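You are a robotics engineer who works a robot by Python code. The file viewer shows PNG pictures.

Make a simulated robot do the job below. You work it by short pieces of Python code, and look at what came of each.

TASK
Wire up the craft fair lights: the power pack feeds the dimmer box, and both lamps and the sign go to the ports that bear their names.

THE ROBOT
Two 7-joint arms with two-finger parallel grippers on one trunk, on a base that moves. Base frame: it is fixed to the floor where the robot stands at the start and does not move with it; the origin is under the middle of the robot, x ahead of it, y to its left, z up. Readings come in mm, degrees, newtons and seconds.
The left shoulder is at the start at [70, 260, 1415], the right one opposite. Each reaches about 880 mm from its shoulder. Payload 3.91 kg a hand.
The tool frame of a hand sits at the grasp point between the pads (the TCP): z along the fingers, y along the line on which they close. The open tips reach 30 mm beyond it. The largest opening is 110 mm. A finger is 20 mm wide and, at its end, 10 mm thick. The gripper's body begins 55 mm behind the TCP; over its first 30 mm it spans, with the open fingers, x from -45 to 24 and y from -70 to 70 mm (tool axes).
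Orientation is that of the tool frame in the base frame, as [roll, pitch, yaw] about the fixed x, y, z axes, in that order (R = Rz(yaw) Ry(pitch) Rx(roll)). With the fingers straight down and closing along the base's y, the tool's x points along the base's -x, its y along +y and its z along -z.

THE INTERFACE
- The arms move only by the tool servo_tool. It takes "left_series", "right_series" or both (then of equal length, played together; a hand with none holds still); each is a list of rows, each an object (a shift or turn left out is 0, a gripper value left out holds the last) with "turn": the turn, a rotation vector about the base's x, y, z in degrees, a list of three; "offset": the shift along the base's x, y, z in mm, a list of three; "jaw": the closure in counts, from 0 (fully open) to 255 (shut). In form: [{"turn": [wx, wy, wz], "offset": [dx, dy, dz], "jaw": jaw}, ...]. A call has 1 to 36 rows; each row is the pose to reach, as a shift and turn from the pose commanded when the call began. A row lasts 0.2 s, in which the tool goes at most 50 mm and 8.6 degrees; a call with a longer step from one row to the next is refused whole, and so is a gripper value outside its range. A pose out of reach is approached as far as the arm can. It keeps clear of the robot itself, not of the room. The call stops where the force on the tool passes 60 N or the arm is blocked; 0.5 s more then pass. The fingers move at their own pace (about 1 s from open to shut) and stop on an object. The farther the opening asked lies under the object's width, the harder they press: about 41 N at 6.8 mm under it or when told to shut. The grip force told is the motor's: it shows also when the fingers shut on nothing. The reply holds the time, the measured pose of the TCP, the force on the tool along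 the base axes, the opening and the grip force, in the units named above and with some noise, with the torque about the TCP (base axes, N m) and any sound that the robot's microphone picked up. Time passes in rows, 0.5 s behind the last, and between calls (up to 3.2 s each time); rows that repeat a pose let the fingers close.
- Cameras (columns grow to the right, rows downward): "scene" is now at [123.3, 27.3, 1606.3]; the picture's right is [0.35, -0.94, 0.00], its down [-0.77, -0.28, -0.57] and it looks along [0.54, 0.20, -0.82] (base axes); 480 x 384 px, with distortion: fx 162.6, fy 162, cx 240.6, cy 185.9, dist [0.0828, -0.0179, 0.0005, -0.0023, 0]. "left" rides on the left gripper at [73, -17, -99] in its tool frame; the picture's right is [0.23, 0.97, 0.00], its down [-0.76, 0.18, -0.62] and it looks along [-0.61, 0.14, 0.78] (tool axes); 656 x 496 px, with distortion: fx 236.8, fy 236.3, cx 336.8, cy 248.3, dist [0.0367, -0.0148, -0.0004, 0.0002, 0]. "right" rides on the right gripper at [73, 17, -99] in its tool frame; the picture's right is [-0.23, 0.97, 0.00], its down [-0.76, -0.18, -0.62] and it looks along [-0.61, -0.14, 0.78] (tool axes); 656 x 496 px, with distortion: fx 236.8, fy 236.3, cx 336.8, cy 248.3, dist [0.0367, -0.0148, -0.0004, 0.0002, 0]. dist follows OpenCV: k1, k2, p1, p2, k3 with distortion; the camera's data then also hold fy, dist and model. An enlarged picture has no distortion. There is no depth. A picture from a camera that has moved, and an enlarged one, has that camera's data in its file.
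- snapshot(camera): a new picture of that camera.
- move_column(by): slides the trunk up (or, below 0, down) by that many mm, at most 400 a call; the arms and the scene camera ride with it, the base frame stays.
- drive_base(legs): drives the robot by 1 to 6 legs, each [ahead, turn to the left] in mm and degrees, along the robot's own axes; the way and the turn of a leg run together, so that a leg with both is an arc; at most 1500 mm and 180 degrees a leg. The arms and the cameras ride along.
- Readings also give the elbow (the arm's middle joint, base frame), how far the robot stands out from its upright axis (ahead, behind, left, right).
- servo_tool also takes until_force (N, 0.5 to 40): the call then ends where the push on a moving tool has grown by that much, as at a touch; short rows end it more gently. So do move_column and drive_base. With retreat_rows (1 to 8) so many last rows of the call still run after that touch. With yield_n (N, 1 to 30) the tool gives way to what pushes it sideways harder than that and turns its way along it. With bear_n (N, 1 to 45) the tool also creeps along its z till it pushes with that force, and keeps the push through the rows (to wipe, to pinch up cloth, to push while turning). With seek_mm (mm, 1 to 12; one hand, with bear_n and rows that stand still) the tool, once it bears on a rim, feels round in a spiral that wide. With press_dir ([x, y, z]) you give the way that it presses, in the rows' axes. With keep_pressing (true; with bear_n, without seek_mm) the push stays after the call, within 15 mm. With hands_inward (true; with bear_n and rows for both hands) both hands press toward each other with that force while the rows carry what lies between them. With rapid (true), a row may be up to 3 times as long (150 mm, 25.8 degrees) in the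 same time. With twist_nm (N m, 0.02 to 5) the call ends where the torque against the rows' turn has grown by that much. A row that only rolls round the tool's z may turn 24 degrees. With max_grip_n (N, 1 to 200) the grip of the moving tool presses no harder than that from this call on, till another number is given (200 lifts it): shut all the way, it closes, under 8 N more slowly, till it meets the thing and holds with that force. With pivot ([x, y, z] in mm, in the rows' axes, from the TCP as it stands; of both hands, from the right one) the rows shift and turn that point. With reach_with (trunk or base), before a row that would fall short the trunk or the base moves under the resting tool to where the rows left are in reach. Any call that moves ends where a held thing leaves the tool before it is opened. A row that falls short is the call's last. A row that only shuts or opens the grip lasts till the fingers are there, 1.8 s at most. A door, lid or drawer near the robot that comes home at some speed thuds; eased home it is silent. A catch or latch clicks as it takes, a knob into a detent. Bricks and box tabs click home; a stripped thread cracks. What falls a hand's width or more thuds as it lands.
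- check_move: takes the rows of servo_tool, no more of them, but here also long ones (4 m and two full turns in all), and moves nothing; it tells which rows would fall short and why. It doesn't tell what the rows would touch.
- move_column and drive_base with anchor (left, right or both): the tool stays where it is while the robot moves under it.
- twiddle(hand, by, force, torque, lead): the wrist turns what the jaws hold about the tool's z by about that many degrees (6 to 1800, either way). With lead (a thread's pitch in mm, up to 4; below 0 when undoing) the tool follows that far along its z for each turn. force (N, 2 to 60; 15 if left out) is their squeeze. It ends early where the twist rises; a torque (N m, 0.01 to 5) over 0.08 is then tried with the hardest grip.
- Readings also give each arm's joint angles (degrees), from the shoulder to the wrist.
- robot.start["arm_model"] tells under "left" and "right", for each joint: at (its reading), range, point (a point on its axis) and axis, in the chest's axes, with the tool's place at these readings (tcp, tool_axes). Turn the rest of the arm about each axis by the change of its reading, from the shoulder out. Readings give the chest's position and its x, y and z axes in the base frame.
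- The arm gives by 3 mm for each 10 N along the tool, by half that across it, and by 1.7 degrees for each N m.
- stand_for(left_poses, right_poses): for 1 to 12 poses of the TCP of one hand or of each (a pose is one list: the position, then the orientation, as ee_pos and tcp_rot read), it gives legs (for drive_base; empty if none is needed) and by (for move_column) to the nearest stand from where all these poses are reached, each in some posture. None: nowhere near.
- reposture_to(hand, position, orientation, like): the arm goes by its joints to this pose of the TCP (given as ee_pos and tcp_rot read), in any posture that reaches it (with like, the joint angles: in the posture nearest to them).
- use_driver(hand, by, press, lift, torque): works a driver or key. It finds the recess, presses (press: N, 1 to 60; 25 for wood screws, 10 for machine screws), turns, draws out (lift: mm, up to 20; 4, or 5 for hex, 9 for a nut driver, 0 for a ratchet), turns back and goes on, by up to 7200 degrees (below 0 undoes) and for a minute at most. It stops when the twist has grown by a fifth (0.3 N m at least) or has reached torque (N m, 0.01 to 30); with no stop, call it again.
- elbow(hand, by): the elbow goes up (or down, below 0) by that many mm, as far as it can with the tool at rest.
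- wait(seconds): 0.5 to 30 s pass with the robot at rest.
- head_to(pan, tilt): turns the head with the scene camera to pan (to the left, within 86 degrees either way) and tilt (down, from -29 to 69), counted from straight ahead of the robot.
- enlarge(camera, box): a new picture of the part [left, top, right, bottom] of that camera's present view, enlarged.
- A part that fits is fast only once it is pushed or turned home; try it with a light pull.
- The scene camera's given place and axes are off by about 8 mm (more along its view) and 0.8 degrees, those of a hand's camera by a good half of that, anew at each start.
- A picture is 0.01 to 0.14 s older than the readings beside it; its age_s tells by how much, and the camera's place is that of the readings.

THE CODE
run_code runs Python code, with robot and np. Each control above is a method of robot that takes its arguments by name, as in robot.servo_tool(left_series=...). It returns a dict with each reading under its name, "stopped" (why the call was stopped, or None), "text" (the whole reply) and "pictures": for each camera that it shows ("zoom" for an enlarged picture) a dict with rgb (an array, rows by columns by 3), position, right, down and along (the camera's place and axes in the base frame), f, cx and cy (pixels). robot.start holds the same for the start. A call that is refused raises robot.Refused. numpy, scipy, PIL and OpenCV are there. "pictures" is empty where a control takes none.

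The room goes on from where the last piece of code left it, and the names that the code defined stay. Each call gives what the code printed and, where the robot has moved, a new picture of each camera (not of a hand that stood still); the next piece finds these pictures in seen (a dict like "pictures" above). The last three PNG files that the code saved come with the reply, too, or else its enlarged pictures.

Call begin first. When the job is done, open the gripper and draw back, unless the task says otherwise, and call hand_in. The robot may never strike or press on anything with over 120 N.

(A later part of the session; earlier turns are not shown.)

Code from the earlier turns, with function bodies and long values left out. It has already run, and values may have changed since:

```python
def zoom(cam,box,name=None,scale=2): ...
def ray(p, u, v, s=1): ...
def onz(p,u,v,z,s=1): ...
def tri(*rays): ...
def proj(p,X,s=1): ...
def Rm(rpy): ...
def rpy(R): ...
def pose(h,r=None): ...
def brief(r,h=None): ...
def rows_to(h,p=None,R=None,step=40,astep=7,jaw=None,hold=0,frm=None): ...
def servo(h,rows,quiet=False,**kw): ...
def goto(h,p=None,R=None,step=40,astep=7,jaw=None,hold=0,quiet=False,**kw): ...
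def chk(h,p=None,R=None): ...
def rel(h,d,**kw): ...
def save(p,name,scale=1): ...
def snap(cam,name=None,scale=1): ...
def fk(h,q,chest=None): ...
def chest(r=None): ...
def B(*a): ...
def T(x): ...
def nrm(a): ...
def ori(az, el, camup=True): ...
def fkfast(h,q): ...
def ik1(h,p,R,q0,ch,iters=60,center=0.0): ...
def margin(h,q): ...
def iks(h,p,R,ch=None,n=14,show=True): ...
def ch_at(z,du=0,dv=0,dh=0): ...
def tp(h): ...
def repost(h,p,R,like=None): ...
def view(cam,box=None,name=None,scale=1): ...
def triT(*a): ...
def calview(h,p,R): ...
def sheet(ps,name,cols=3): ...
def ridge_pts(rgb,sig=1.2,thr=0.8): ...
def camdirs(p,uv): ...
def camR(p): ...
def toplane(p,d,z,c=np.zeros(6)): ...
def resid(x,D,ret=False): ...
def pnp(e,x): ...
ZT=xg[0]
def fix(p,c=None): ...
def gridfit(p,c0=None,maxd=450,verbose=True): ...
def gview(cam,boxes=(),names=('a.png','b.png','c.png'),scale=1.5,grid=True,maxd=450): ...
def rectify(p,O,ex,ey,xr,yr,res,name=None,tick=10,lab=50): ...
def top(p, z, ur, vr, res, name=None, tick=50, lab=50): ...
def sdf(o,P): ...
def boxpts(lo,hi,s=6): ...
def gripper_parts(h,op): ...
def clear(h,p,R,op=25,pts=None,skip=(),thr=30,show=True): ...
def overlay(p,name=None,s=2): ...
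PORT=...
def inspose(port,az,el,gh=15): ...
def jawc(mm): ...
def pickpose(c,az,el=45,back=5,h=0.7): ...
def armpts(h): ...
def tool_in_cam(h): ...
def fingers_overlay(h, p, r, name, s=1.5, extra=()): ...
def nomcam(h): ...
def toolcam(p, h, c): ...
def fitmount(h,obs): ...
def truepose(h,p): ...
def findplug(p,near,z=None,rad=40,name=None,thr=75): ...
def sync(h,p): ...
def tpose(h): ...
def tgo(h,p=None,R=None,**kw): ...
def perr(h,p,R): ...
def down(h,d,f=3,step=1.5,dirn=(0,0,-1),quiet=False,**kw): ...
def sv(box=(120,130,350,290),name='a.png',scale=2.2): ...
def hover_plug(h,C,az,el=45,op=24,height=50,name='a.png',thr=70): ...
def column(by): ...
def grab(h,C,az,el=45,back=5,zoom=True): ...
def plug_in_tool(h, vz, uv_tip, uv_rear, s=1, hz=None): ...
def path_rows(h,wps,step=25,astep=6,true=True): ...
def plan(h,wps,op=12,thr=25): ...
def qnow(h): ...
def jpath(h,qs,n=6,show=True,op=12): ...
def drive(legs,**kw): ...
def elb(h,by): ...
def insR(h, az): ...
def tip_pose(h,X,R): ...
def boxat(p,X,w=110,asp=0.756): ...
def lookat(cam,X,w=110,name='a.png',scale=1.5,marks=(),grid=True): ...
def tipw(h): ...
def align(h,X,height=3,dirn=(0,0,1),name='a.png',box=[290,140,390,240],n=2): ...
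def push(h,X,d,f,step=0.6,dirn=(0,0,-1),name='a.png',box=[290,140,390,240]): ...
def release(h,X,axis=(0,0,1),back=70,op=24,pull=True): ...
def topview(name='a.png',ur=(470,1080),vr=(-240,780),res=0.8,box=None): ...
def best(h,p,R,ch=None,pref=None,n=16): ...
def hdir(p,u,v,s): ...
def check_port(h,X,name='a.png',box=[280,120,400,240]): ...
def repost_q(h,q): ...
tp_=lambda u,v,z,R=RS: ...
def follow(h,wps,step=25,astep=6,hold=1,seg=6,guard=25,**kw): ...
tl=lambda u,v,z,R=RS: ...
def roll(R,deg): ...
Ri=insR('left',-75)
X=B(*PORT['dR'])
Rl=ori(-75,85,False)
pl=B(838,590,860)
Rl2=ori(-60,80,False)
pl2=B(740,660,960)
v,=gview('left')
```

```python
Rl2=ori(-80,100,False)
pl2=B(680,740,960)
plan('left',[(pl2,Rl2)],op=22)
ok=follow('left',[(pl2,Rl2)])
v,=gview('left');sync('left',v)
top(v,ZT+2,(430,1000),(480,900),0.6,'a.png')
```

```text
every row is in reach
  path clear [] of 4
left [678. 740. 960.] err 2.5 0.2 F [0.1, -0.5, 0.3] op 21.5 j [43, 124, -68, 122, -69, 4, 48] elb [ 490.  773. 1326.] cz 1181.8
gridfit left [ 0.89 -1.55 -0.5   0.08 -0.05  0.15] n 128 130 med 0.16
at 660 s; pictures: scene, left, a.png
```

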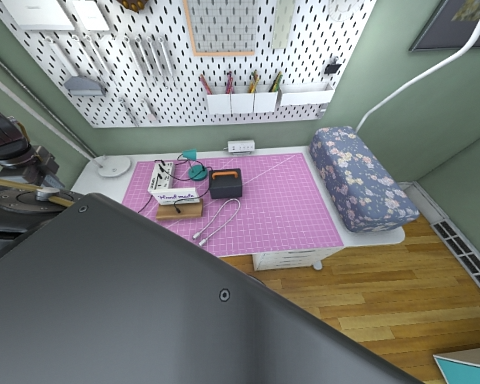

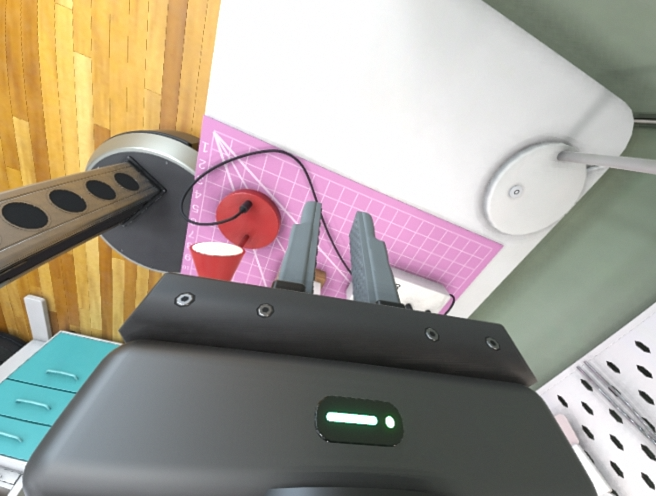

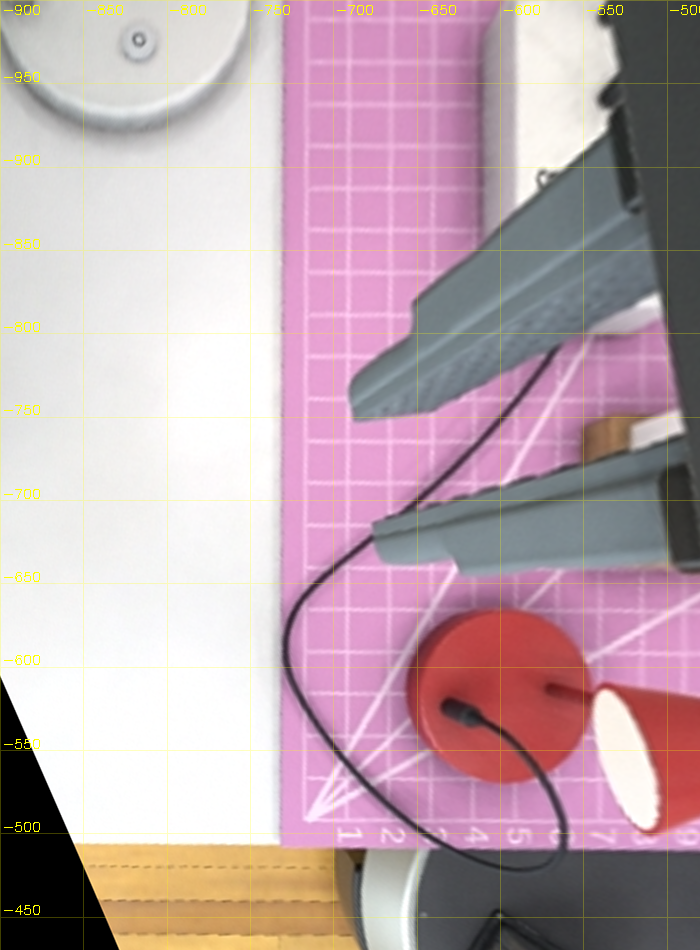

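```python
Rg=ori(-50,90,False)
pg=B(690,665,ZT+30.8)
plan('left',[(pg+[0,0,150],Rg),(pg+[0,0,40],Rg),(pg,Rg),(pg+[0,0,15],Rg),(B(795,725,ZT+45),ori(-40,90,False))],op=22)
print(best('left',pg,Rg,chest()) if False else '')
```

```text
every row is in reach
  path clear [((0.8, 13), ('finger', 'table'))] of 21
at 660 s; pictures: scene
```

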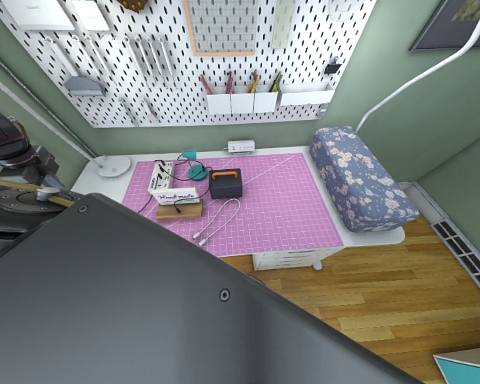

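```python
ok=follow('left',[(pg+[0,0,150],Rg),(pg+[0,0,35],Rg)],hold=2)
v,=gview('left');sync('left',v)
top(v,ZT+2,(620,780),(580,760),0.25,'a.png',tick=20,lab=20)
clear('left',*tpose('left'),pts=np.array(armpts('left')),thr=60)
```

```text
left [692. 665. 875.] err 2.3 0.5 F [0.3, -0.1, 0.3] op 21.5 j [47, 113, -79, 124, -57, -3, 85] elb [ 532.  784. 1270.] cz 1181.8
left [688. 665. 760.] err 2.4 0.2 F [0.0, 0.1, -0.3] op 21.5 j [42, 101, -96, 114, -38, -11, 80] elb [ 591.  766. 1209.] cz 1181.8
gridfit left [ 0.78 -0.4   1.1   0.13  0.07 -0.03] n 844 966 med 0.13
   clear [(24.4, 'palm', 'redshade'), (34.9, 'finger', 'table'), (44.1, 'finger', 'redbase'), (58.1, 'finger', 'redshade')]
at 663 s; pictures: scene, left, a.png
```

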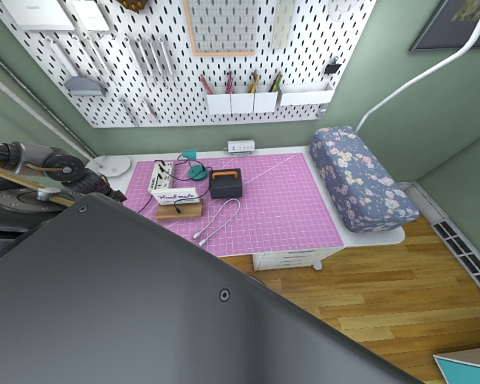

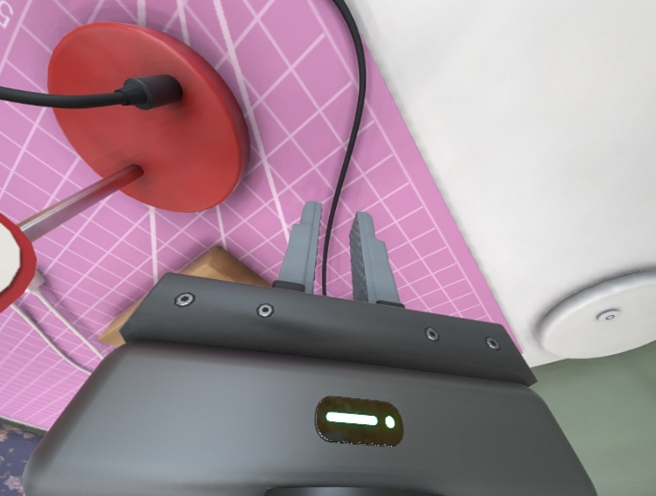

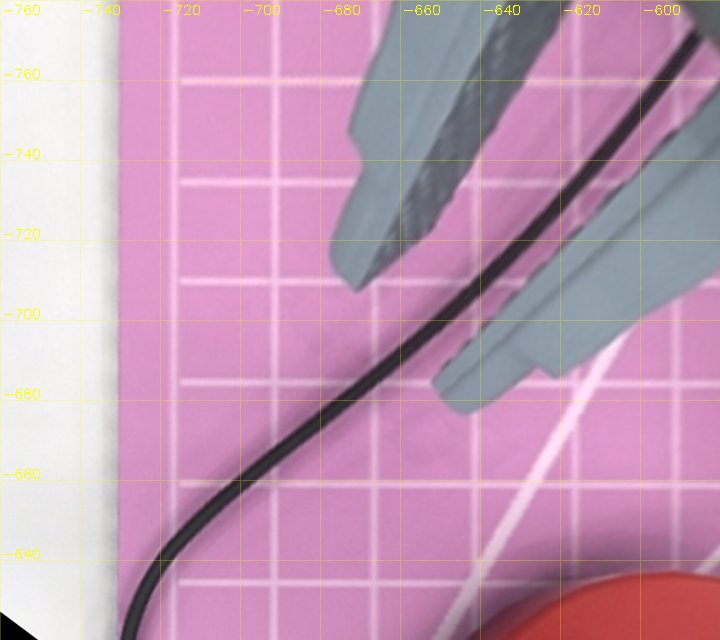

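```python
pg=B(689,663.5,ZT+30.8)
r=tgo('left',pg+[0,0,4],Rg,step=8,hold=1,quiet=True)
r=down('left',8,3,0.7,quiet=True);print(bool(r['stopped']),r['left_force'],T(tpose('left')[0]))
r=servo('left',[{'offset':[0,0,0.6]},{'offset':[0,0,0.6],'jaw':jawc(1)},{'offset':[0,0,0.6]},{'offset':[0,0,0.6]}])
r=rel('left',[0,0,12],step=4,hold=1,quiet=True);print(r['left_opening'],r['left_force'])
```

```text
True [-0.2, 1.3, 0.7] [691.74 664.04 721.87]
left pos [563.1, 772.3, 723.0] rot [-179.6, 0.1, 140.0] F [-0.2, 0.3, 0.1] T [0.0, 0.0, 0.03] open 2.3 gf 40.9
    j [40.2, 96.5, -98.7, 109.4, -32.1, -11.2, 78.5] elb [466.8, 857.0, 1185.6]
    ["left joints allow a turn about the tool's z of: [250.0, -90.0]"]
2.3 [-0.1, -0.3, 0.7]
at 669 s; pictures: scene, left
```

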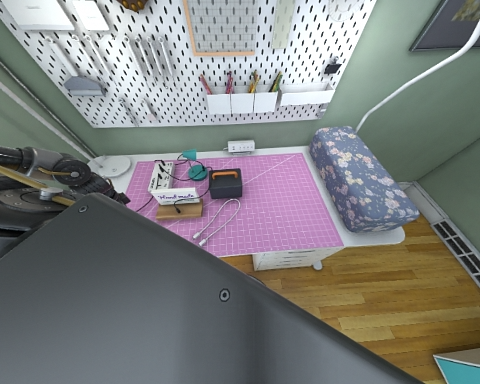

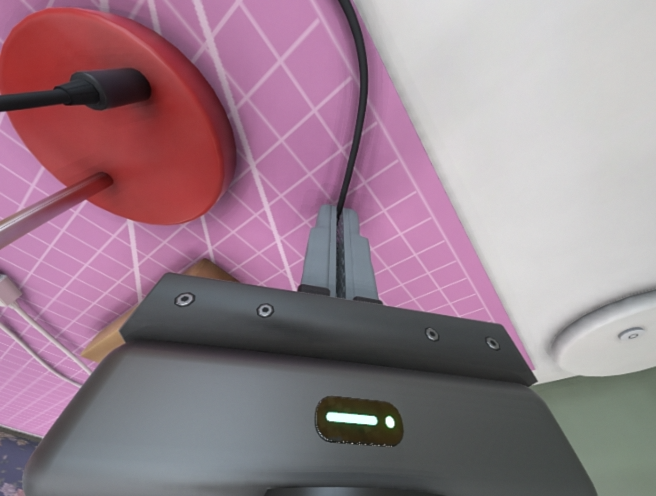

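```python
zc=ZT+43
ok=follow('left',[(B(725,700,zc),ori(-50,90,False)),(B(780,728,zc),ori(-48,90,False))],step=10,until_force=4)
```

```text
left [725. 701. 734.] err 2.0 0.3 F [0.3, -0.3, 0.2] op 2.3 j [40, 98, -96, 102, -35, -4, 74] elb [ 602.  763. 1196.] cz 1181.8
left [779. 727. 738.] err 2.4 0.1 F [-0.2, 0.0, 0.2] op 2.3 j [42, 94, -91, 88, -41, 5, 70] elb [ 619.  753. 1178.] cz 1181.8
at 675 s; pictures: scene, left
```

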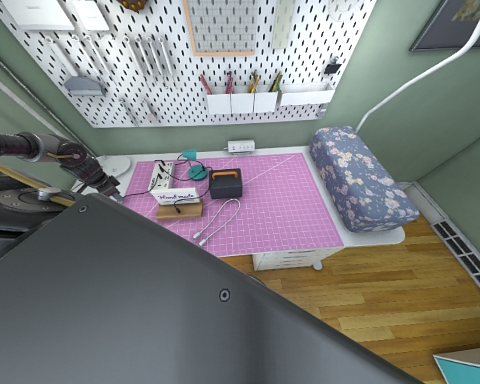

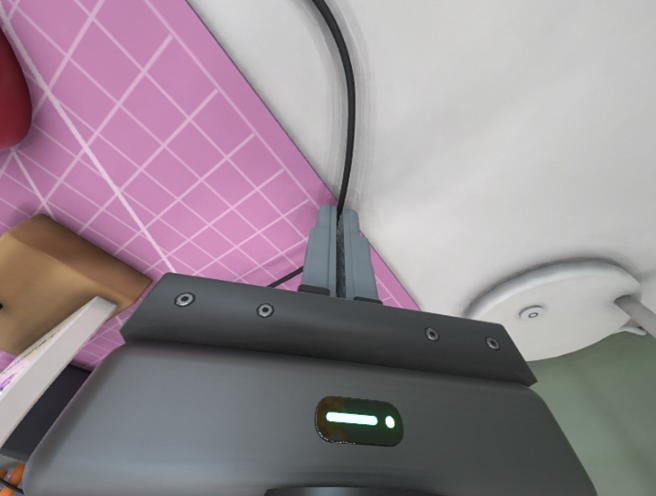

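```python
z=view('scene',[100,140,200,220],'a.png',2)
```

```text
at 675 s; pictures: a.png
```

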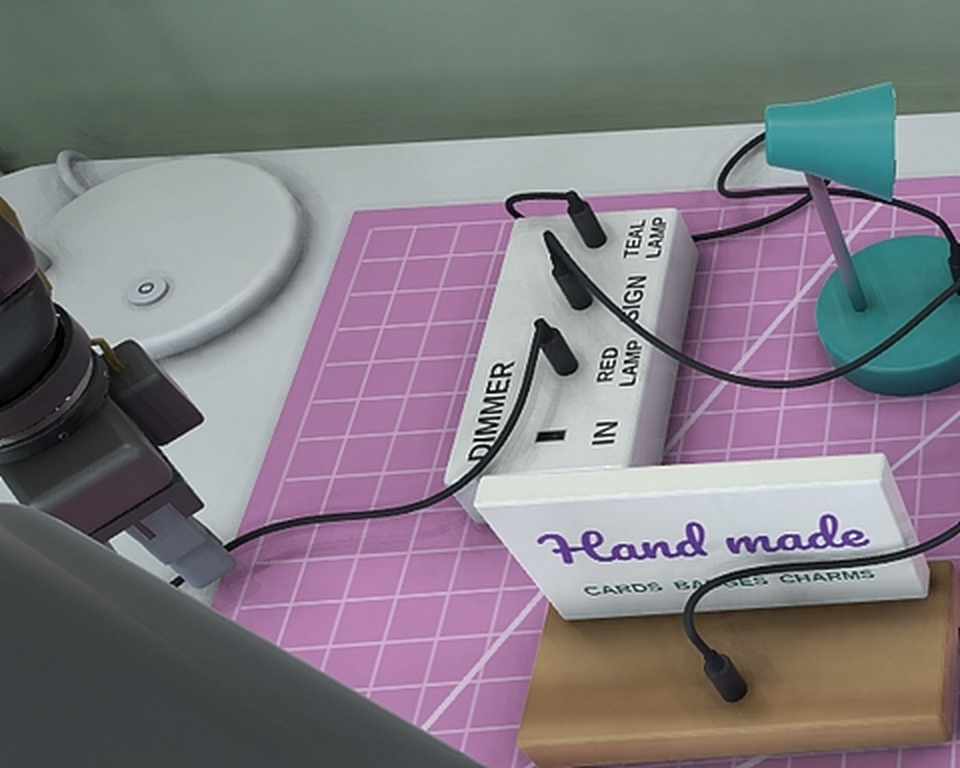

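```python
wps=[(B(800,755,ZT+75),ori(-62,90,False)),(B(855,775,ZT+75),ori(-80,90,False))]
plan('left',wps,op=3)
ok=follow('left',wps,step=8,until_force=2.5)
z=view('scene',[100,140,200,220],'a.png',2)
```

```text
every row is in reach
  path clear [((25.0, 0), ('finger', 'table'))] of 6
left [800. 755. 769.] err 0.9 0.4 F [-0.4, -0.4, -0.1] op 2.3 j [42, 96, -86, 82, -47, 10, 51] elb [ 618.  756. 1186.] cz 1181.8
left [854. 775. 768.] err 0.9 0.3 F [-0.1, 0.0, -0.2] op 2.3 j [45, 88, -81, 62, -56, 14, 22] elb [ 648.  730. 1152.] cz 1181.8
at 680 s; pictures: scene, left, a.png
```

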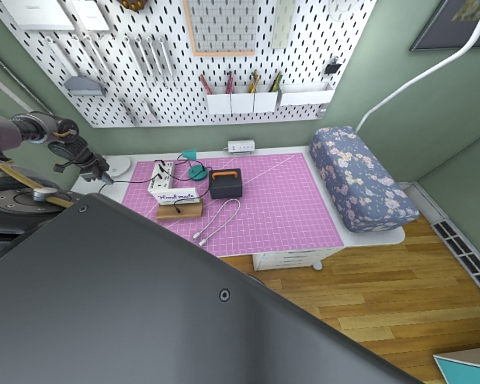

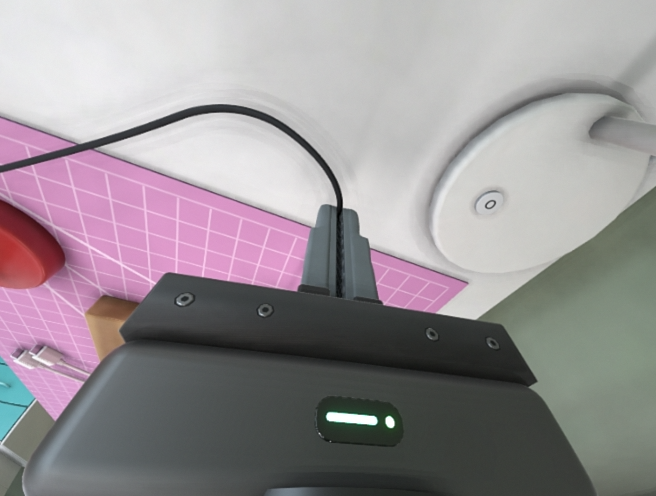

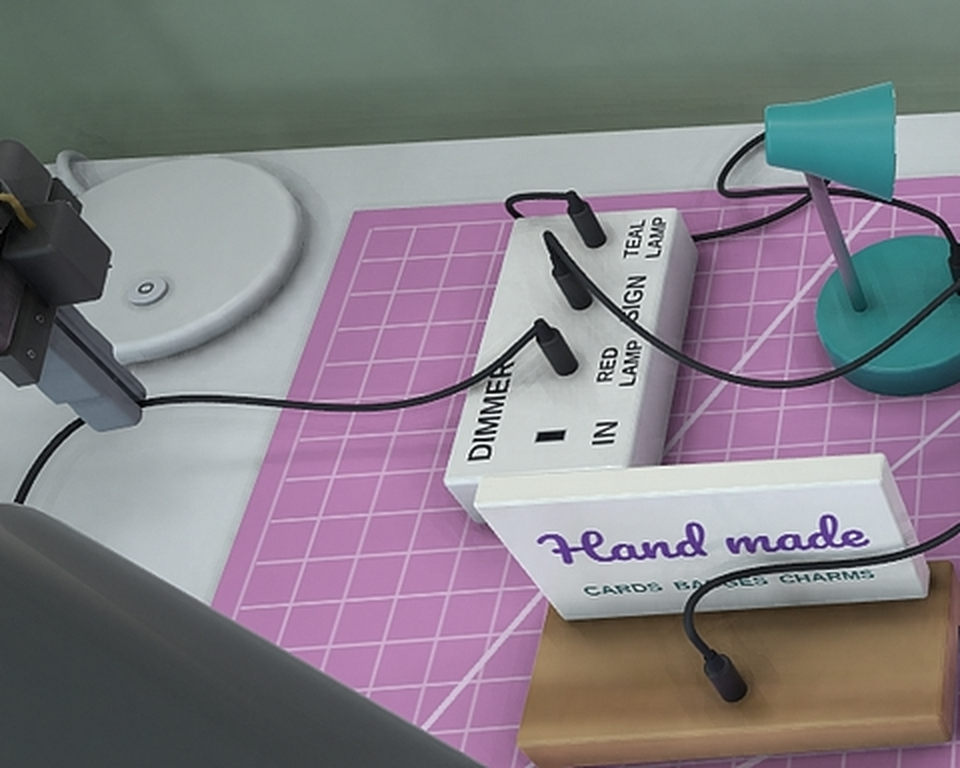

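```python
ok=follow('left',[(B(852,775,ZT+33),ori(-80,90,False))],step=6,until_force=2.5)
r=servo('left',[{'jaw':jawc(18)},{},{}],quiet=True)
ok=follow('left',[(B(850,775,ZT+70),ori(-80,90,False))],step=8)
ok=follow('left',[(B(780,720,920),ori(-70,90,False))])
v,=gview('left');sync('left',v)
z=view('scene',[100,140,200,220],'a.png',2)
```

```text
left [852. 776. 726.] err 0.9 0.5 F [0.3, -0.2, 0.0] op 2.3 j [40, 84, -83, 59, -49, 16, 24] elb [ 654.  719. 1127.] cz 1181.8
left [852. 773. 763.] err 3.1 0.4 F [-0.7, -0.6, -0.3] op 18.6 j [43, 87, -80, 63, -55, 14, 22] elb [ 644.  733. 1150.] cz 1181.8
left [781. 720. 920.] err 1.0 0.4 F [0.1, -0.6, 0.3] op 18.6 j [50, 108, -66, 101, -72, 9, 48] elb [ 558.  777. 1252.] cz 1182.5
gridfit left [ 1.67 -0.91 -0.01  0.06  0.13 -0.  ] n 524 595 med 0.15
at 688 s; pictures: scene, left, a.png
```

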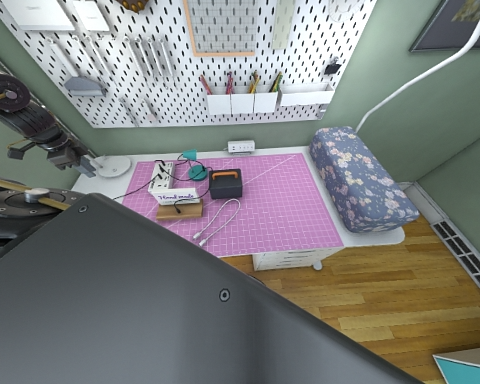

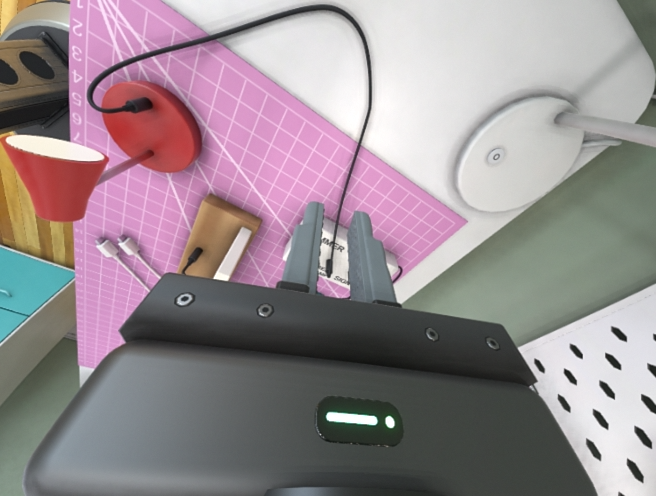

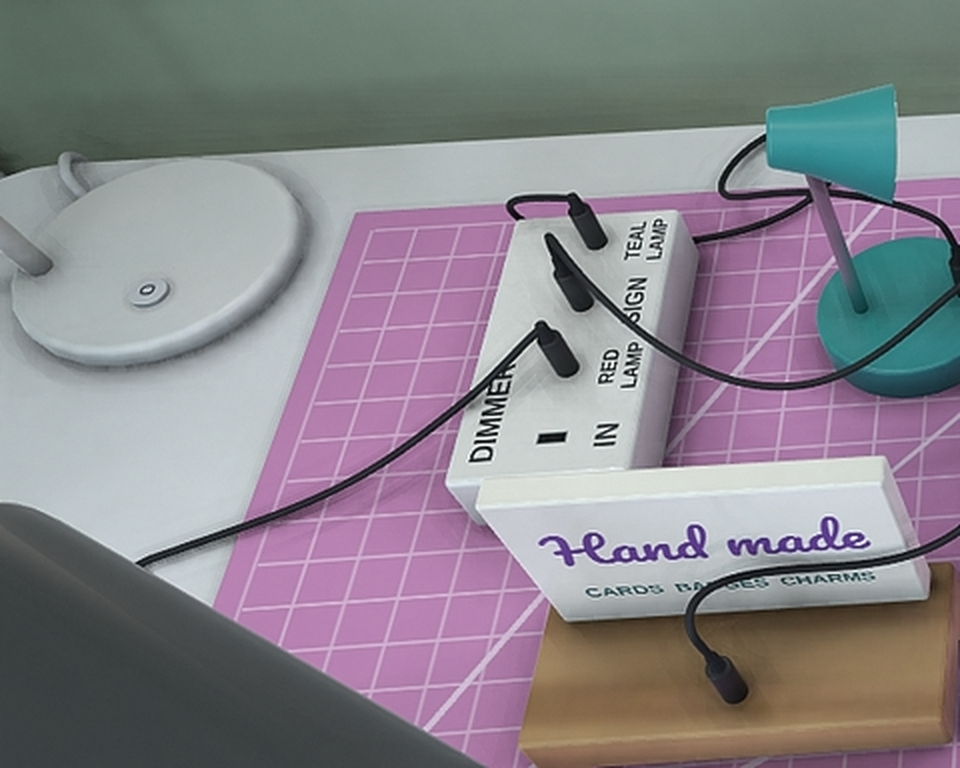

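```python
Rl=ori(-80,80,False)
pl=B(824,561,935)-Rl@np.array([73,-17,-99.]);print(T(pl))
plan('left',[(pl+[0,0,50],Rl),(pl,Rl)],op=18)
ok=follow('left',[(pl+[0,0,50],Rl),(pl,Rl)])
z=lookat('left',B(*PORT['dIN']),w=50,name='a.png',marks=[B(*PORT['dIN'])]);zIN1=z
```

```text
[856.21 476.22 850.18]
every row is in reach
  path clear [] of 15
left [855. 475. 899.] err 1.7 0.5 F [-0.1, 0.3, -0.3] op 18.6 j [56, 79, -54, 103, -85, -1, 64] elb [ 688.  692. 1148.] cz 1186.8
left [857. 476. 850.] err 0.6 0.4 F [0.6, -0.5, 0.3] op 18.6 j [54, 78, -61, 100, -76, -3, 62] elb [ 688.  692. 1138.] cz 1188.2
gridfit left [ 0.2   0.74 -0.17 -0.07  0.08 -0.  ] n 670 592 med 0.18
mark [498.8  36.5]
at 692 s; pictures: scene, left, a.png
```

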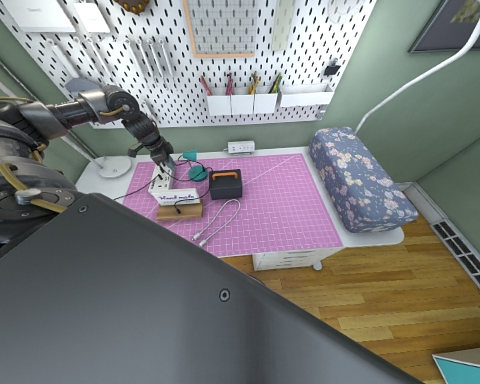

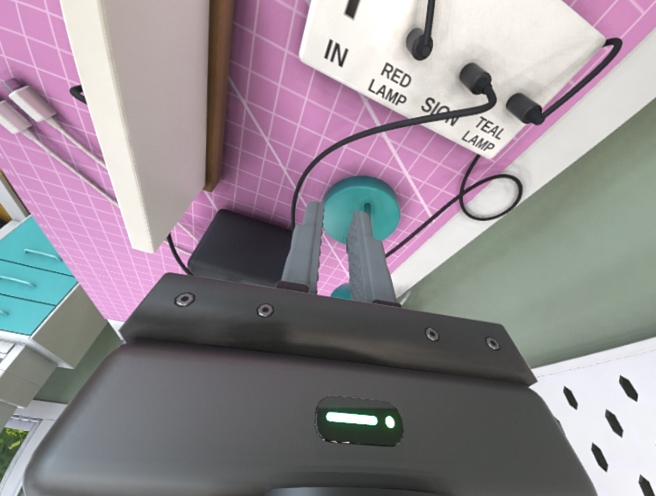

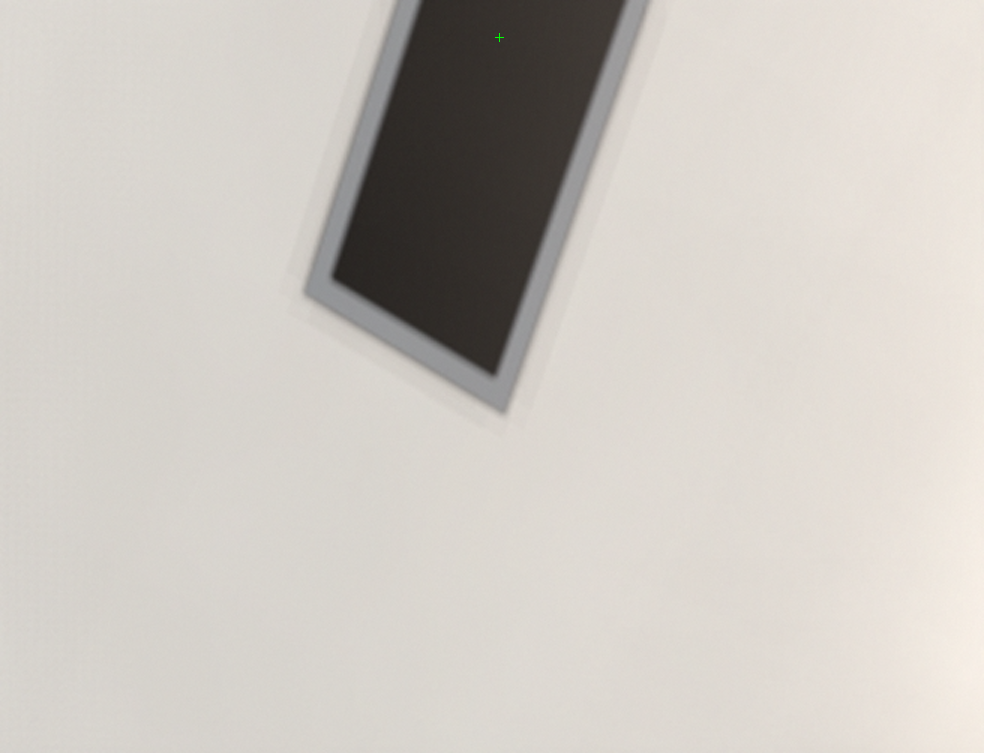

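```python
Rl=ori(-80,92,False)
pl=B(822,570,930)-Rl@np.array([73,-17,-99.]);print(T(pl))
plan('left',[(pl,Rl)],op=18)
ok=follow('left',[(pl,Rl)],hold=2)
z=lookat('left',B(*PORT['dIN']),w=60,name='a.png',marks=[B(*PORT['dIN'])]);zIN2=z
top(z,733.2,(810,838),(547,575),0.04,'b.png',tick=5,lab=5)
```

```text
[850.81 504.51 828.51]
every row is in reach
  path clear [] of 2
left [850. 503. 829.] err 1.6 0.6 F [0.3, 0.2, -0.5] op 18.6 j [64, 75, -75, 98, -83, -9, 64] elb [ 704.  667. 1135.] cz 1182.3
gridfit left [ 0.54 -1.03  0.31  0.14  0.1  -0.01] n 939 802 med 0.16
mark [497.9 382.6]
at 693 s; pictures: scene, left, a.png, b.png
```

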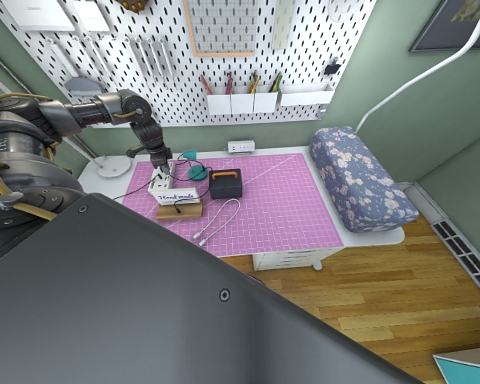

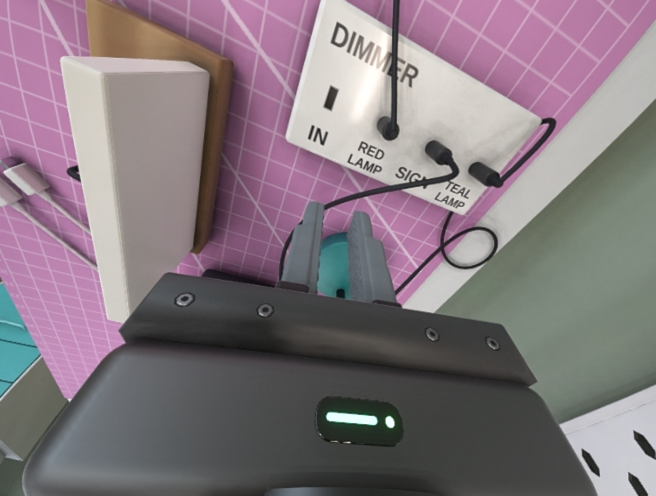

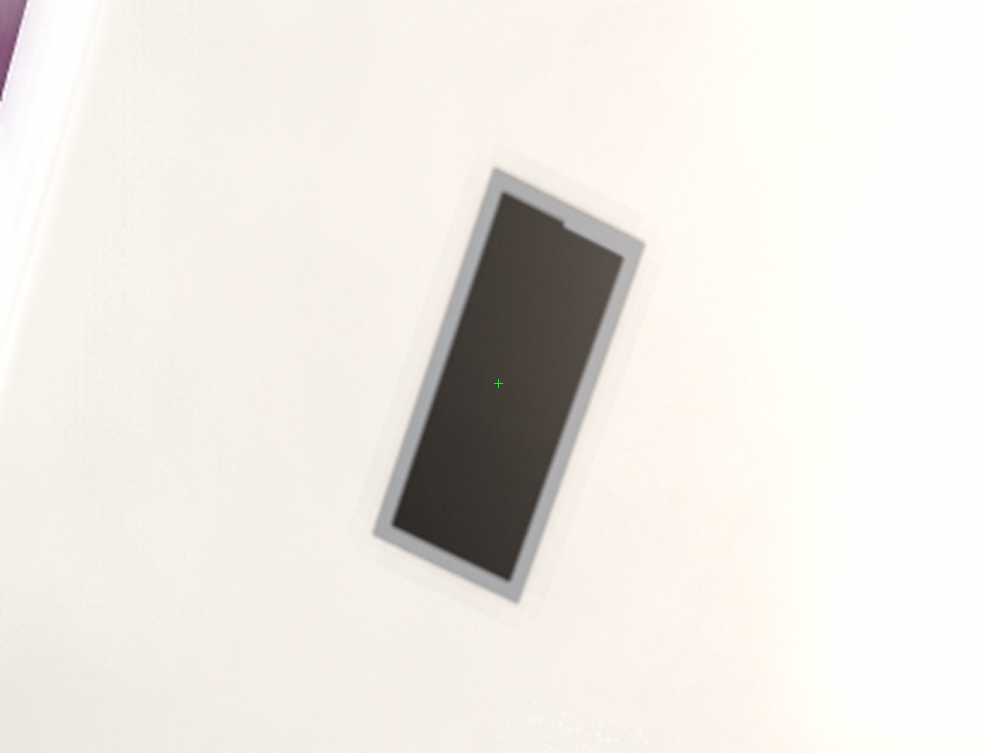

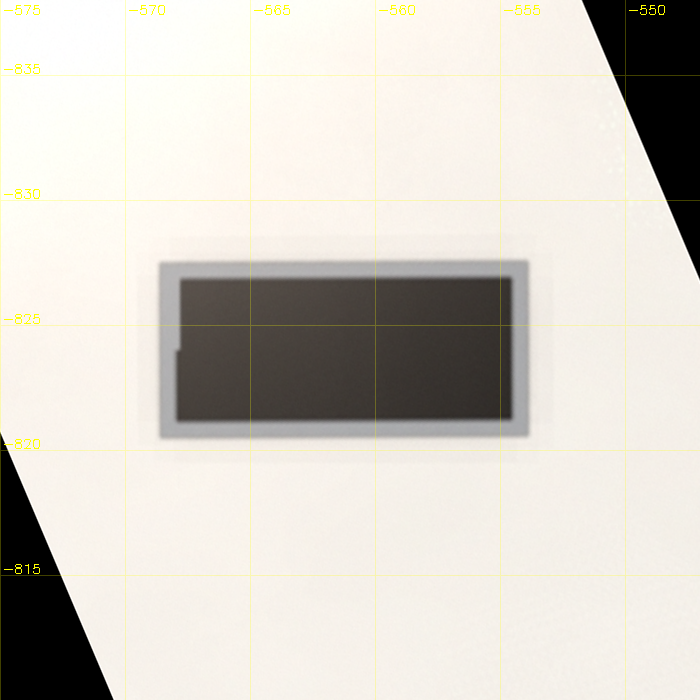

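```python
PORT['dIN']=np.array([824.05,561.25,733.2])
def usb_tip(el,back=20+10):
    # tip in tool frame for a pick at el, lowest finger corner 'back' behind the tip, axis 4.5 over the mat
    R=ori(0,el,True);a=B(1,0,0)
    L=np.array([-10,0,30.]);return L+R.T@(a*back+np.array([0,0,3.8])),R.T@a
for el in (25,30,35,40):
  for back in (27,32):
    tip,ax=usb_tip(el,back)
    R=ori(0,el,True);p=B(600,0,ZT+0.7)-R@np.array([-10,0,30.])
    c1=[c for c in clear('left',p,R,30,show=False,thr=40) if c[1]!='finger']
    for h in ('left','right'):
        Ri=ori(0,90-el,False);p=B(*PORT['dIN'])-[0,0,10]-Ri@tip
        print(el,back,h,'pick',c1[:2],'ins',clear(h,p,Ri,16,show=False,thr=40)[:3])
```

```text
25 27 left pick [(5.7, 'box', 'table'), (23.5, 'palm', 'table')] ins [(8.7, 'finger', 'dimmer'), (19.7, 'palm', 'sign'), (22.0, 'cam', 'sign')]
25 27 right pick [(5.7, 'box', 'table'), (23.5, 'palm', 'table')] ins [(8.7, 'finger', 'dimmer'), (19.7, 'palm', 'sign'), (30.4, 'cam', 'sign')]
25 32 left pick [(5.7, 'box', 'table'), (23.5, 'palm', 'table')] ins [(13.7, 'finger', 'dimmer'), (21.8, 'palm', 'sign'), (24.2, 'cam', 'sign')]
25 32 right pick [(5.7, 'box', 'table'), (23.5, 'palm', 'table')] ins [(13.7, 'finger', 'dimmer'), (21.8, 'palm', 'sign'), (32.7, 'cam', 'sign')]
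30 27 left pick [(13.9, 'box', 'table'), (30.6, 'palm', 'table')] ins [(7.2, 'finger', 'dimmer'), (11.1, 'palm', 'sign'), (23.8, 'cam', 'sign')]
30 27 right pick [(13.9, 'box', 'table'), (30.6, 'palm', 'table')] ins [(7.2, 'finger', 'dimmer'), (11.1, 'palm', 'sign'), (30.2, 'finger', 'sign')]
30 32 left pick [(13.9, 'box', 'table'), (30.6, 'palm', 'table')] ins [(12.2, 'finger', 'dimmer'), (13.3, 'palm', 'sign'), (25.5, 'cam', 'sign')]
30 32 right pick [(13.9, 'box', 'table'), (30.6, 'palm', 'table')] ins [(12.2, 'finger', 'dimmer'), (13.3, 'palm', 'sign'), (30.2, 'finger', 'sign')]
35 27 left pick [(21.9, 'box', 'table'), (37.4, 'palm', 'table')] ins [(1.8, 'palm', 'sign'), (5.7, 'finger', 'dimmer'), (24.9, 'finger', 'sign')]
35 27 right pick [(21.9, 'box', 'table'), (37.4, 'palm', 'table')] ins [(1.8, 'palm', 'sign'), (5.7, 'finger', 'dimmer'), (24.9, 'finger', 'sign')]
35 32 left pick [(21.9, 'box', 'table'), (37.4, 'palm', 'table')] ins [(5.1, 'palm', 'sign'), (10.7, 'finger', 'dimmer'), (24.9, 'finger', 'sign')]
35 32 right pick [(21.9, 'box', 'table'), (37.4, 'palm', 'table')] ins [(5.1, 'palm', 'sign'), (10.7, 'finger', 'dimmer'), (24.9, 'finger', 'sign')]
40 27 left pick [(29.8, 'box', 'table')] ins [(-3.8, 'palm', 'sign'), (4.3, 'finger', 'dimmer'), (20.1, 'finger', 'sign')]
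40 27 right pick [(29.8, 'box', 'table')] ins [(-3.8, 'palm', 'sign'), (4.3, 'finger', 'dimmer'), (20.1, 'finger', 'sign')]
40 32 left pick [(29.8, 'box', 'table')] ins [(-2.9, 'palm', 'sign'), (9.3, 'finger', 'dimmer'), (20.1, 'finger', 'sign')]
40 32 right pick [(29.8, 'box', 'table')] ins [(-2.9, 'palm', 'sign'), (9.3, 'finger', 'dimmer'), (20.1, 'finger', 'sign')]
at 693 s; pictures: none, as the robot has not moved
```

```python
Rl=ori(-60,88,False)
plan('left',[(B(830,500,950),Rl),(B(760,480,1020),Rl)],op=18)
ok=follow('left',[(B(830,500,950),Rl),(B(760,480,1020),Rl)])
for dh in (45,57):
  for cz in (1183,1120):
    ch=ch_at(cz,0,0,dh);print('heading',dh-32.4,'cz',cz)
    for nm,p,R in [('pickA',B(552,350,723),ori(-40,90,True)),('pickB',B(575,381,723),ori(-40,90,True)),('layA',B(680,60,723),ori(0,90,True)),('pack',B(880,282,761),ori(0,90,True)),('packR',B(905,120,770),ori(0,90,True))]:
        print(nm,end='');best('right',p,R,ch)
```

```text
left hand would fall short: row 5, 6 (row 5: joint 3, 5 at its end (1 is at the shoulder); short by 22.0 mm and 0.0 degrees; another posture of the arm reaches the last pose; with reach_with the robot looks for a place from which the rows are in reach)
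  path clear [] of 12
left [829. 500. 950.] err 0.8 0.3 F [0.7, 0.5, -0.5] op 18.6 j [123, 80, -124, 112, -85, 5, 94] elb [ 685.  697. 1227.] cz 1191.4
left [792. 491. 987.] err 47.6 0.5 F [-0.8, -0.4, -0.3] op 18.6 j [149, 78, -146, 123, -84, 10, 103] elb [ 670.  707. 1256.] cz 1189.1
ABORT []
left pos [693.9, 619.4, 986.1] rot [-179.8, 2.1, 130.5] F [-0.8, -0.4, -0.3] T [0.0, -0.02, -0.04] open 18.6 gf 0.1
    j [149.1, 77.8, -145.5, 122.6, -84.5, 10.1, 102.9] elb [536.5, 813.0, 1256.5]
    ['left hand out of reach, approached as far as the arm can: row 3 (row 3: joint 3, 5 at its end (1 is at the shoulder); short by 7.0 mm and 0.0 degrees)', "left joints allow a turn about the tool's z of: [270.0, -70.0]"]
heading 12.600000000000001 cz 1183
pickA  best margin 15 [  75.   -8. -115.   97.  -69.  -18.   67.] elbow [ 668.  166. 1074.]
pickB  best margin 13 [  74.  -10. -112.   88.  -70.  -14.   61.] elbow [ 661.  181. 1073.]
layA  best margin 17 [  72.   42. -107.  109.  -67.  -22.  -13.] elbow [ 665. -155. 1082.]
pack  best margin 14 [  80.   -9. -128.   26.  -62.   27.  -33.] elbow [ 675.  169. 1101.]
packR  best margin 15 [  81.   17. -107.   46.  -69.    7.  -47.] elbow [ 712.    8. 1114.]
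heading 12.600000000000001 cz 1120
pickA  best margin 14 [  86.   -9. -114.  106.  -68.  -10.   76.] elbow [ 679.  176. 1080.]
pickB  best margin 12 [  85.  -11. -113.   97.  -68.   -7.   70.] elbow [ 673.  188. 1079.]
layA  best margin 15 [  84.   43. -112.  118.  -69.  -16.   -5.] elbow [ 677. -157. 1077.]
pack  best margin 13 [  87.   -3. -117.   37.  -71.   19.  -33.] elbow [ 694.  141. 1087.]
packR  best margin 14 [  90.   20. -113.   56.  -70.   12.  -39.] elbow [ 718.   -9. 1105.]
heading 24.6 cz 1183
pickA  best margin 16 [  76.    3. -116.  108.  -68.  -22.   79.] elbow [ 713.  203. 1075.]
pickB  best margin 16 [  76.    1. -114.  100.  -68.  -18.   73.] elbow [ 710.  212. 1078.]
layA  best margin 18 [  63.   59. -100.  119.  -66.  -27.  -11.] elbow [ 691. -158. 1080.]
pack  best margin 16 [  80.   19. -107.   58.  -68.    3.  -25.] elbow [ 754.  103. 1113.]
packR  best margin 16 [  81.   41. -105.   69.  -68.    1.  -36.] elbow [ 753.  -35. 1125.]
heading 24.6 cz 1120
pickA  best margin 17 [  86.    1. -117.  117.  -67.  -15.   88.] elbow [ 721.  218. 1082.]
pickB  best margin 17 [  86.    0. -115.  109.  -67.  -11.   82.] elbow [ 719.  222. 1083.]
layA  best margin 13 [  78.   61. -108.  128.  -71.  -21.   -1.] elbow [ 703. -159. 1068.]
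pack  best margin 15 [  90.   21. -112.   67.  -69.    8.  -18.] elbow [ 762.   92. 1105.]
packR  best margin 14 [  91.   42. -111.   76.  -70.    5.  -31.] elbow [ 755.  -45. 1113.]
at 696 s; pictures: scene, left
```

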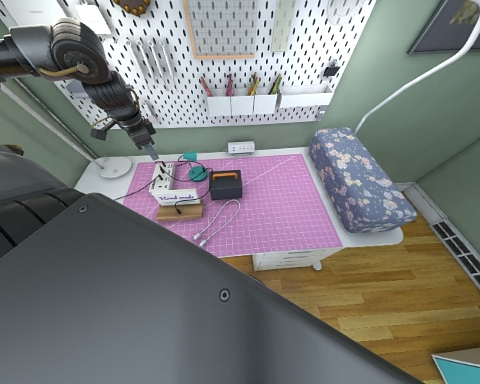

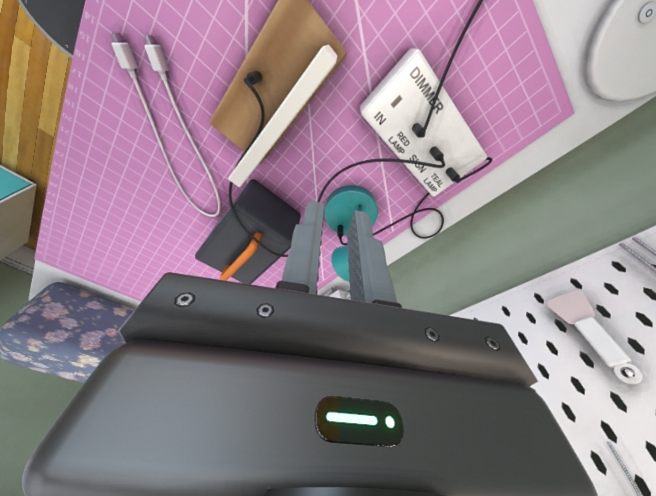

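```python
z=lookat('left',B(555,372,697),w=90,name='a.png')
for p,R in [(B(760,520,1000),ori(-50,60,False)),(B(780,520,1000),ori(-50,70,False)),(B(800,500,1000),ori(-30,60,False))]:
    best('left',p,R,chest(),pref=np.array([80,80,-80,120,-60,0,70]))
    plan('left',[(p,R)],op=18)
```

```text
gridfit left [ 0.66 -1.23 -0.87 -0.11  0.01 -0.09] n 962 969 med 0.17
  best margin 9 [ 55. 116. -62. 135. -47.   3.  99.] elbow [ 514.  787. 1280.]
left hand would fall short: row 1, 2, 3 (row 1: joint 3, 5 at its end (1 is at the shoulder); short by 16.0 mm and 9.0 degrees; another posture of the arm reaches the last pose; with reach_with the robot looks for a place from which the rows are in reach)
  path clear [] of 4
  best margin 14 [ 29. 114. -39. 130. -51.   7. 104.] elbow [ 566.  755. 1320.]
left hand would fall short: row 1, 2 (row 1: joint 3, 5 at its end (1 is at the shoulder); short by 18.0 mm and 9.0 degrees; another posture of the arm reaches the last pose; with reach_with the robot looks for a place from which the rows are in reach)
  path clear [] of 3
  best margin 9 [ 47. 106. -48. 135. -58. -10. 126.] elbow [ 572.  770. 1261.]
left hand would fall short: row 1, 2, 3, 4 (row 1: joint 3, 5 at its end (1 is at the shoulder); short by 5.0 mm and 7.0 degrees; another posture of the arm reaches the last pose; with reach_with the robot looks for a place from which the rows are in reach)
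  path clear [] of 6
at 696 s; pictures: scene, a.png
```

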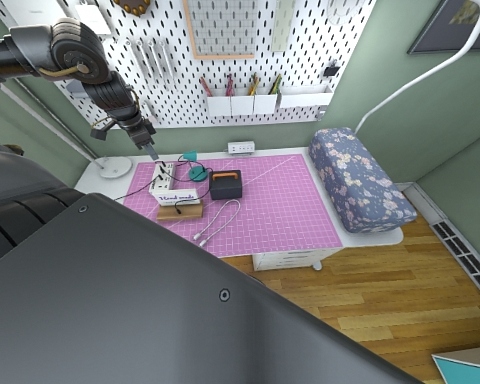

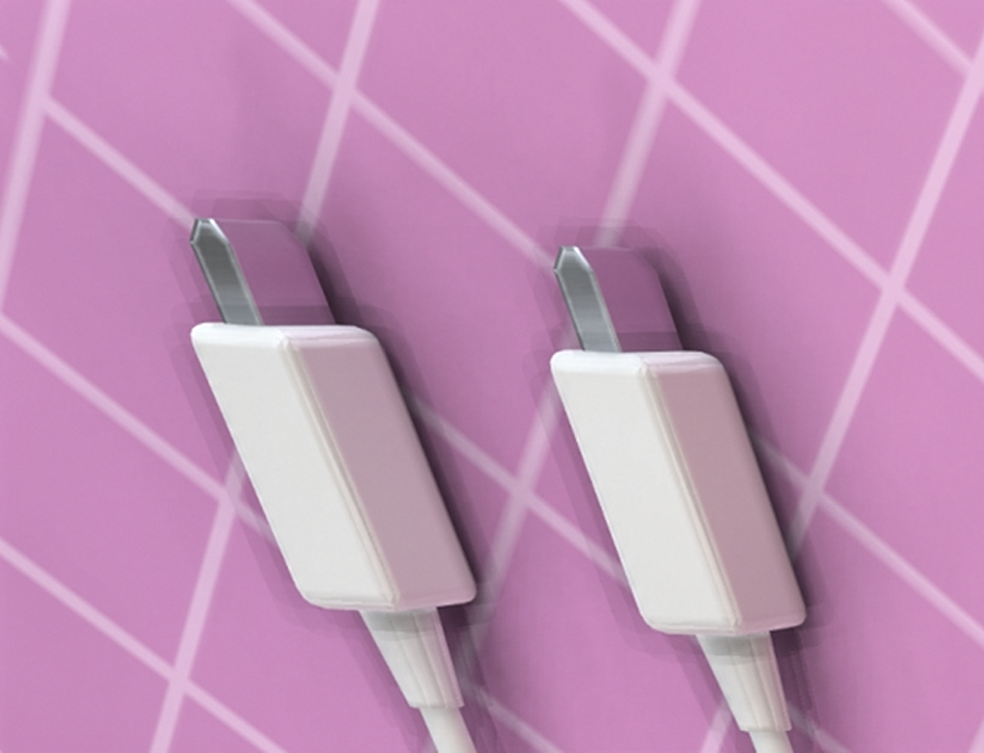

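```python
zW1=z
for p,R in [(B(835,560,950),ori(-60,80,False)),(B(830,600,980),ori(-65,80,False)),(B(840,520,950),ori(-70,80,False))]:
    plan('left',[(p,R)],op=18)
```

```text
left hand would fall short: row 1, 2, 3 (row 1: joint 3, 5 at its end (1 is at the shoulder); short by 29.0 mm and 2.0 degrees; another posture of the arm reaches the last pose; with reach_with the robot looks for a place from which the rows are in reach)
  path clear [] of 4
left hand would fall short: row 1, 2, 3 (row 1: joint 3, 5 at its end (1 is at the shoulder); short by 39.0 mm and 3.0 degrees; another posture of the arm reaches the last pose; with reach_with the robot looks for a place from which the rows are in reach)
  path clear [] of 5
every row is in reach
  path clear [] of 3
at 696 s; pictures: scene
```

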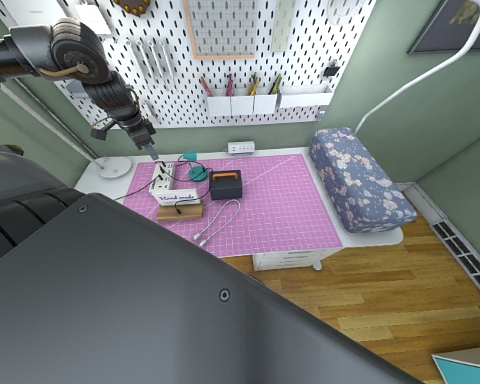

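```python
ok=follow('left',[(B(840,520,950),ori(-70,80,False))])
qL=np.array([70,90,-70,125,-55,0,70.])
_=jpath('left',[qL],6,op=18)
```

```text
left [840. 518. 951.] err 2.2 0.3 F [0.4, -0.6, 0.4] op 18.6 j [146, 85, -146, 109, -79, 6, 74] elb [ 654.  727. 1218.] cz 1189.2
[839. 490. 945.] az -69 el 76 plug dir [-0.13  0.5  -0.86] elb [ 657.  723. 1207.] []
[837. 465. 944.] az -68 el 72 plug dir [-0.06  0.45 -0.89] elb [ 656.  724. 1200.] []
[834. 443. 946.] az -68 el 67 plug dir [-0.    0.4  -0.92] elb [ 654.  726. 1194.] []
[829. 424. 952.] az -68 el 63 plug dir [ 0.06  0.34 -0.94] elb [ 650.  729. 1191.] []
[824. 406. 960.] az -68 el 59 plug dir [ 0.11  0.28 -0.95] elb [ 646.  732. 1189.] []
[819. 391. 970.] az -67 el 55 plug dir [ 0.17  0.22 -0.96] elb [ 642.  735. 1190.] []
at 697 s; pictures: scene, left
```

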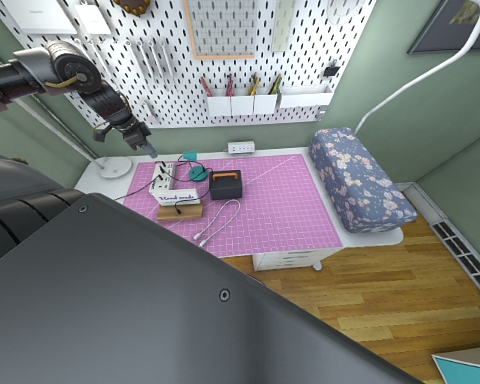

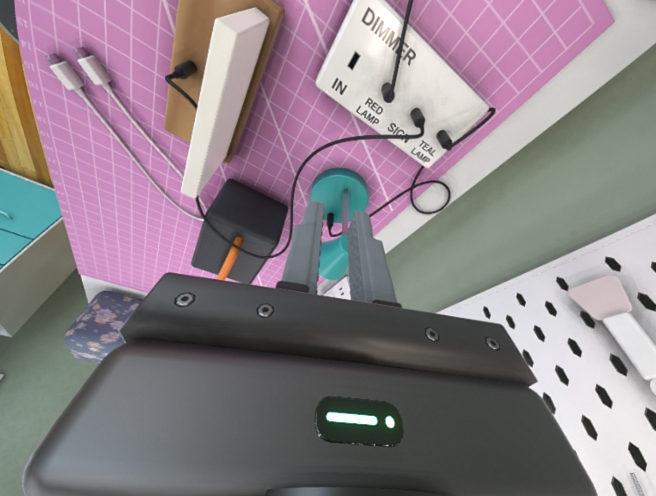

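```python
qL=np.array([75,95,-68,128,-55,0,70.])
_=jpath('left',[qL],3,op=18)
r=repost_q('left',qL)
print(qnow('left'),T(tpose('left')[0]))
```

```text
[838. 464. 954.] az -66 el 69 plug dir [-0.04  0.42 -0.91] elb [ 649.  730. 1196.] []
[834. 430. 979.] az -63 el 59 plug dir [ 0.11  0.29 -0.95] elb [ 633.  742. 1190.] []
[ 827.  407. 1019.] az -59 el 50 plug dir [ 0.28  0.19 -0.94] elb [ 616.  753. 1202.] []
left pos [743.1, 544.1, 1018.4] rot [158.2, 34.5, 95.6] F [0.0, -0.1, -0.2] T [0.02, -0.02, 0.01] open 18.6 gf 0.0
    j [101.2, 94.8, -94.9, 127.9, -55.6, -1.7, 68.4] elb [478.6, 850.3, 1199.5]
[101.2  94.8 -94.9 127.9 -55.6  -1.7  68.4] [ 827.34  407.17 1020.35]
at 701 s; pictures: scene, left
```

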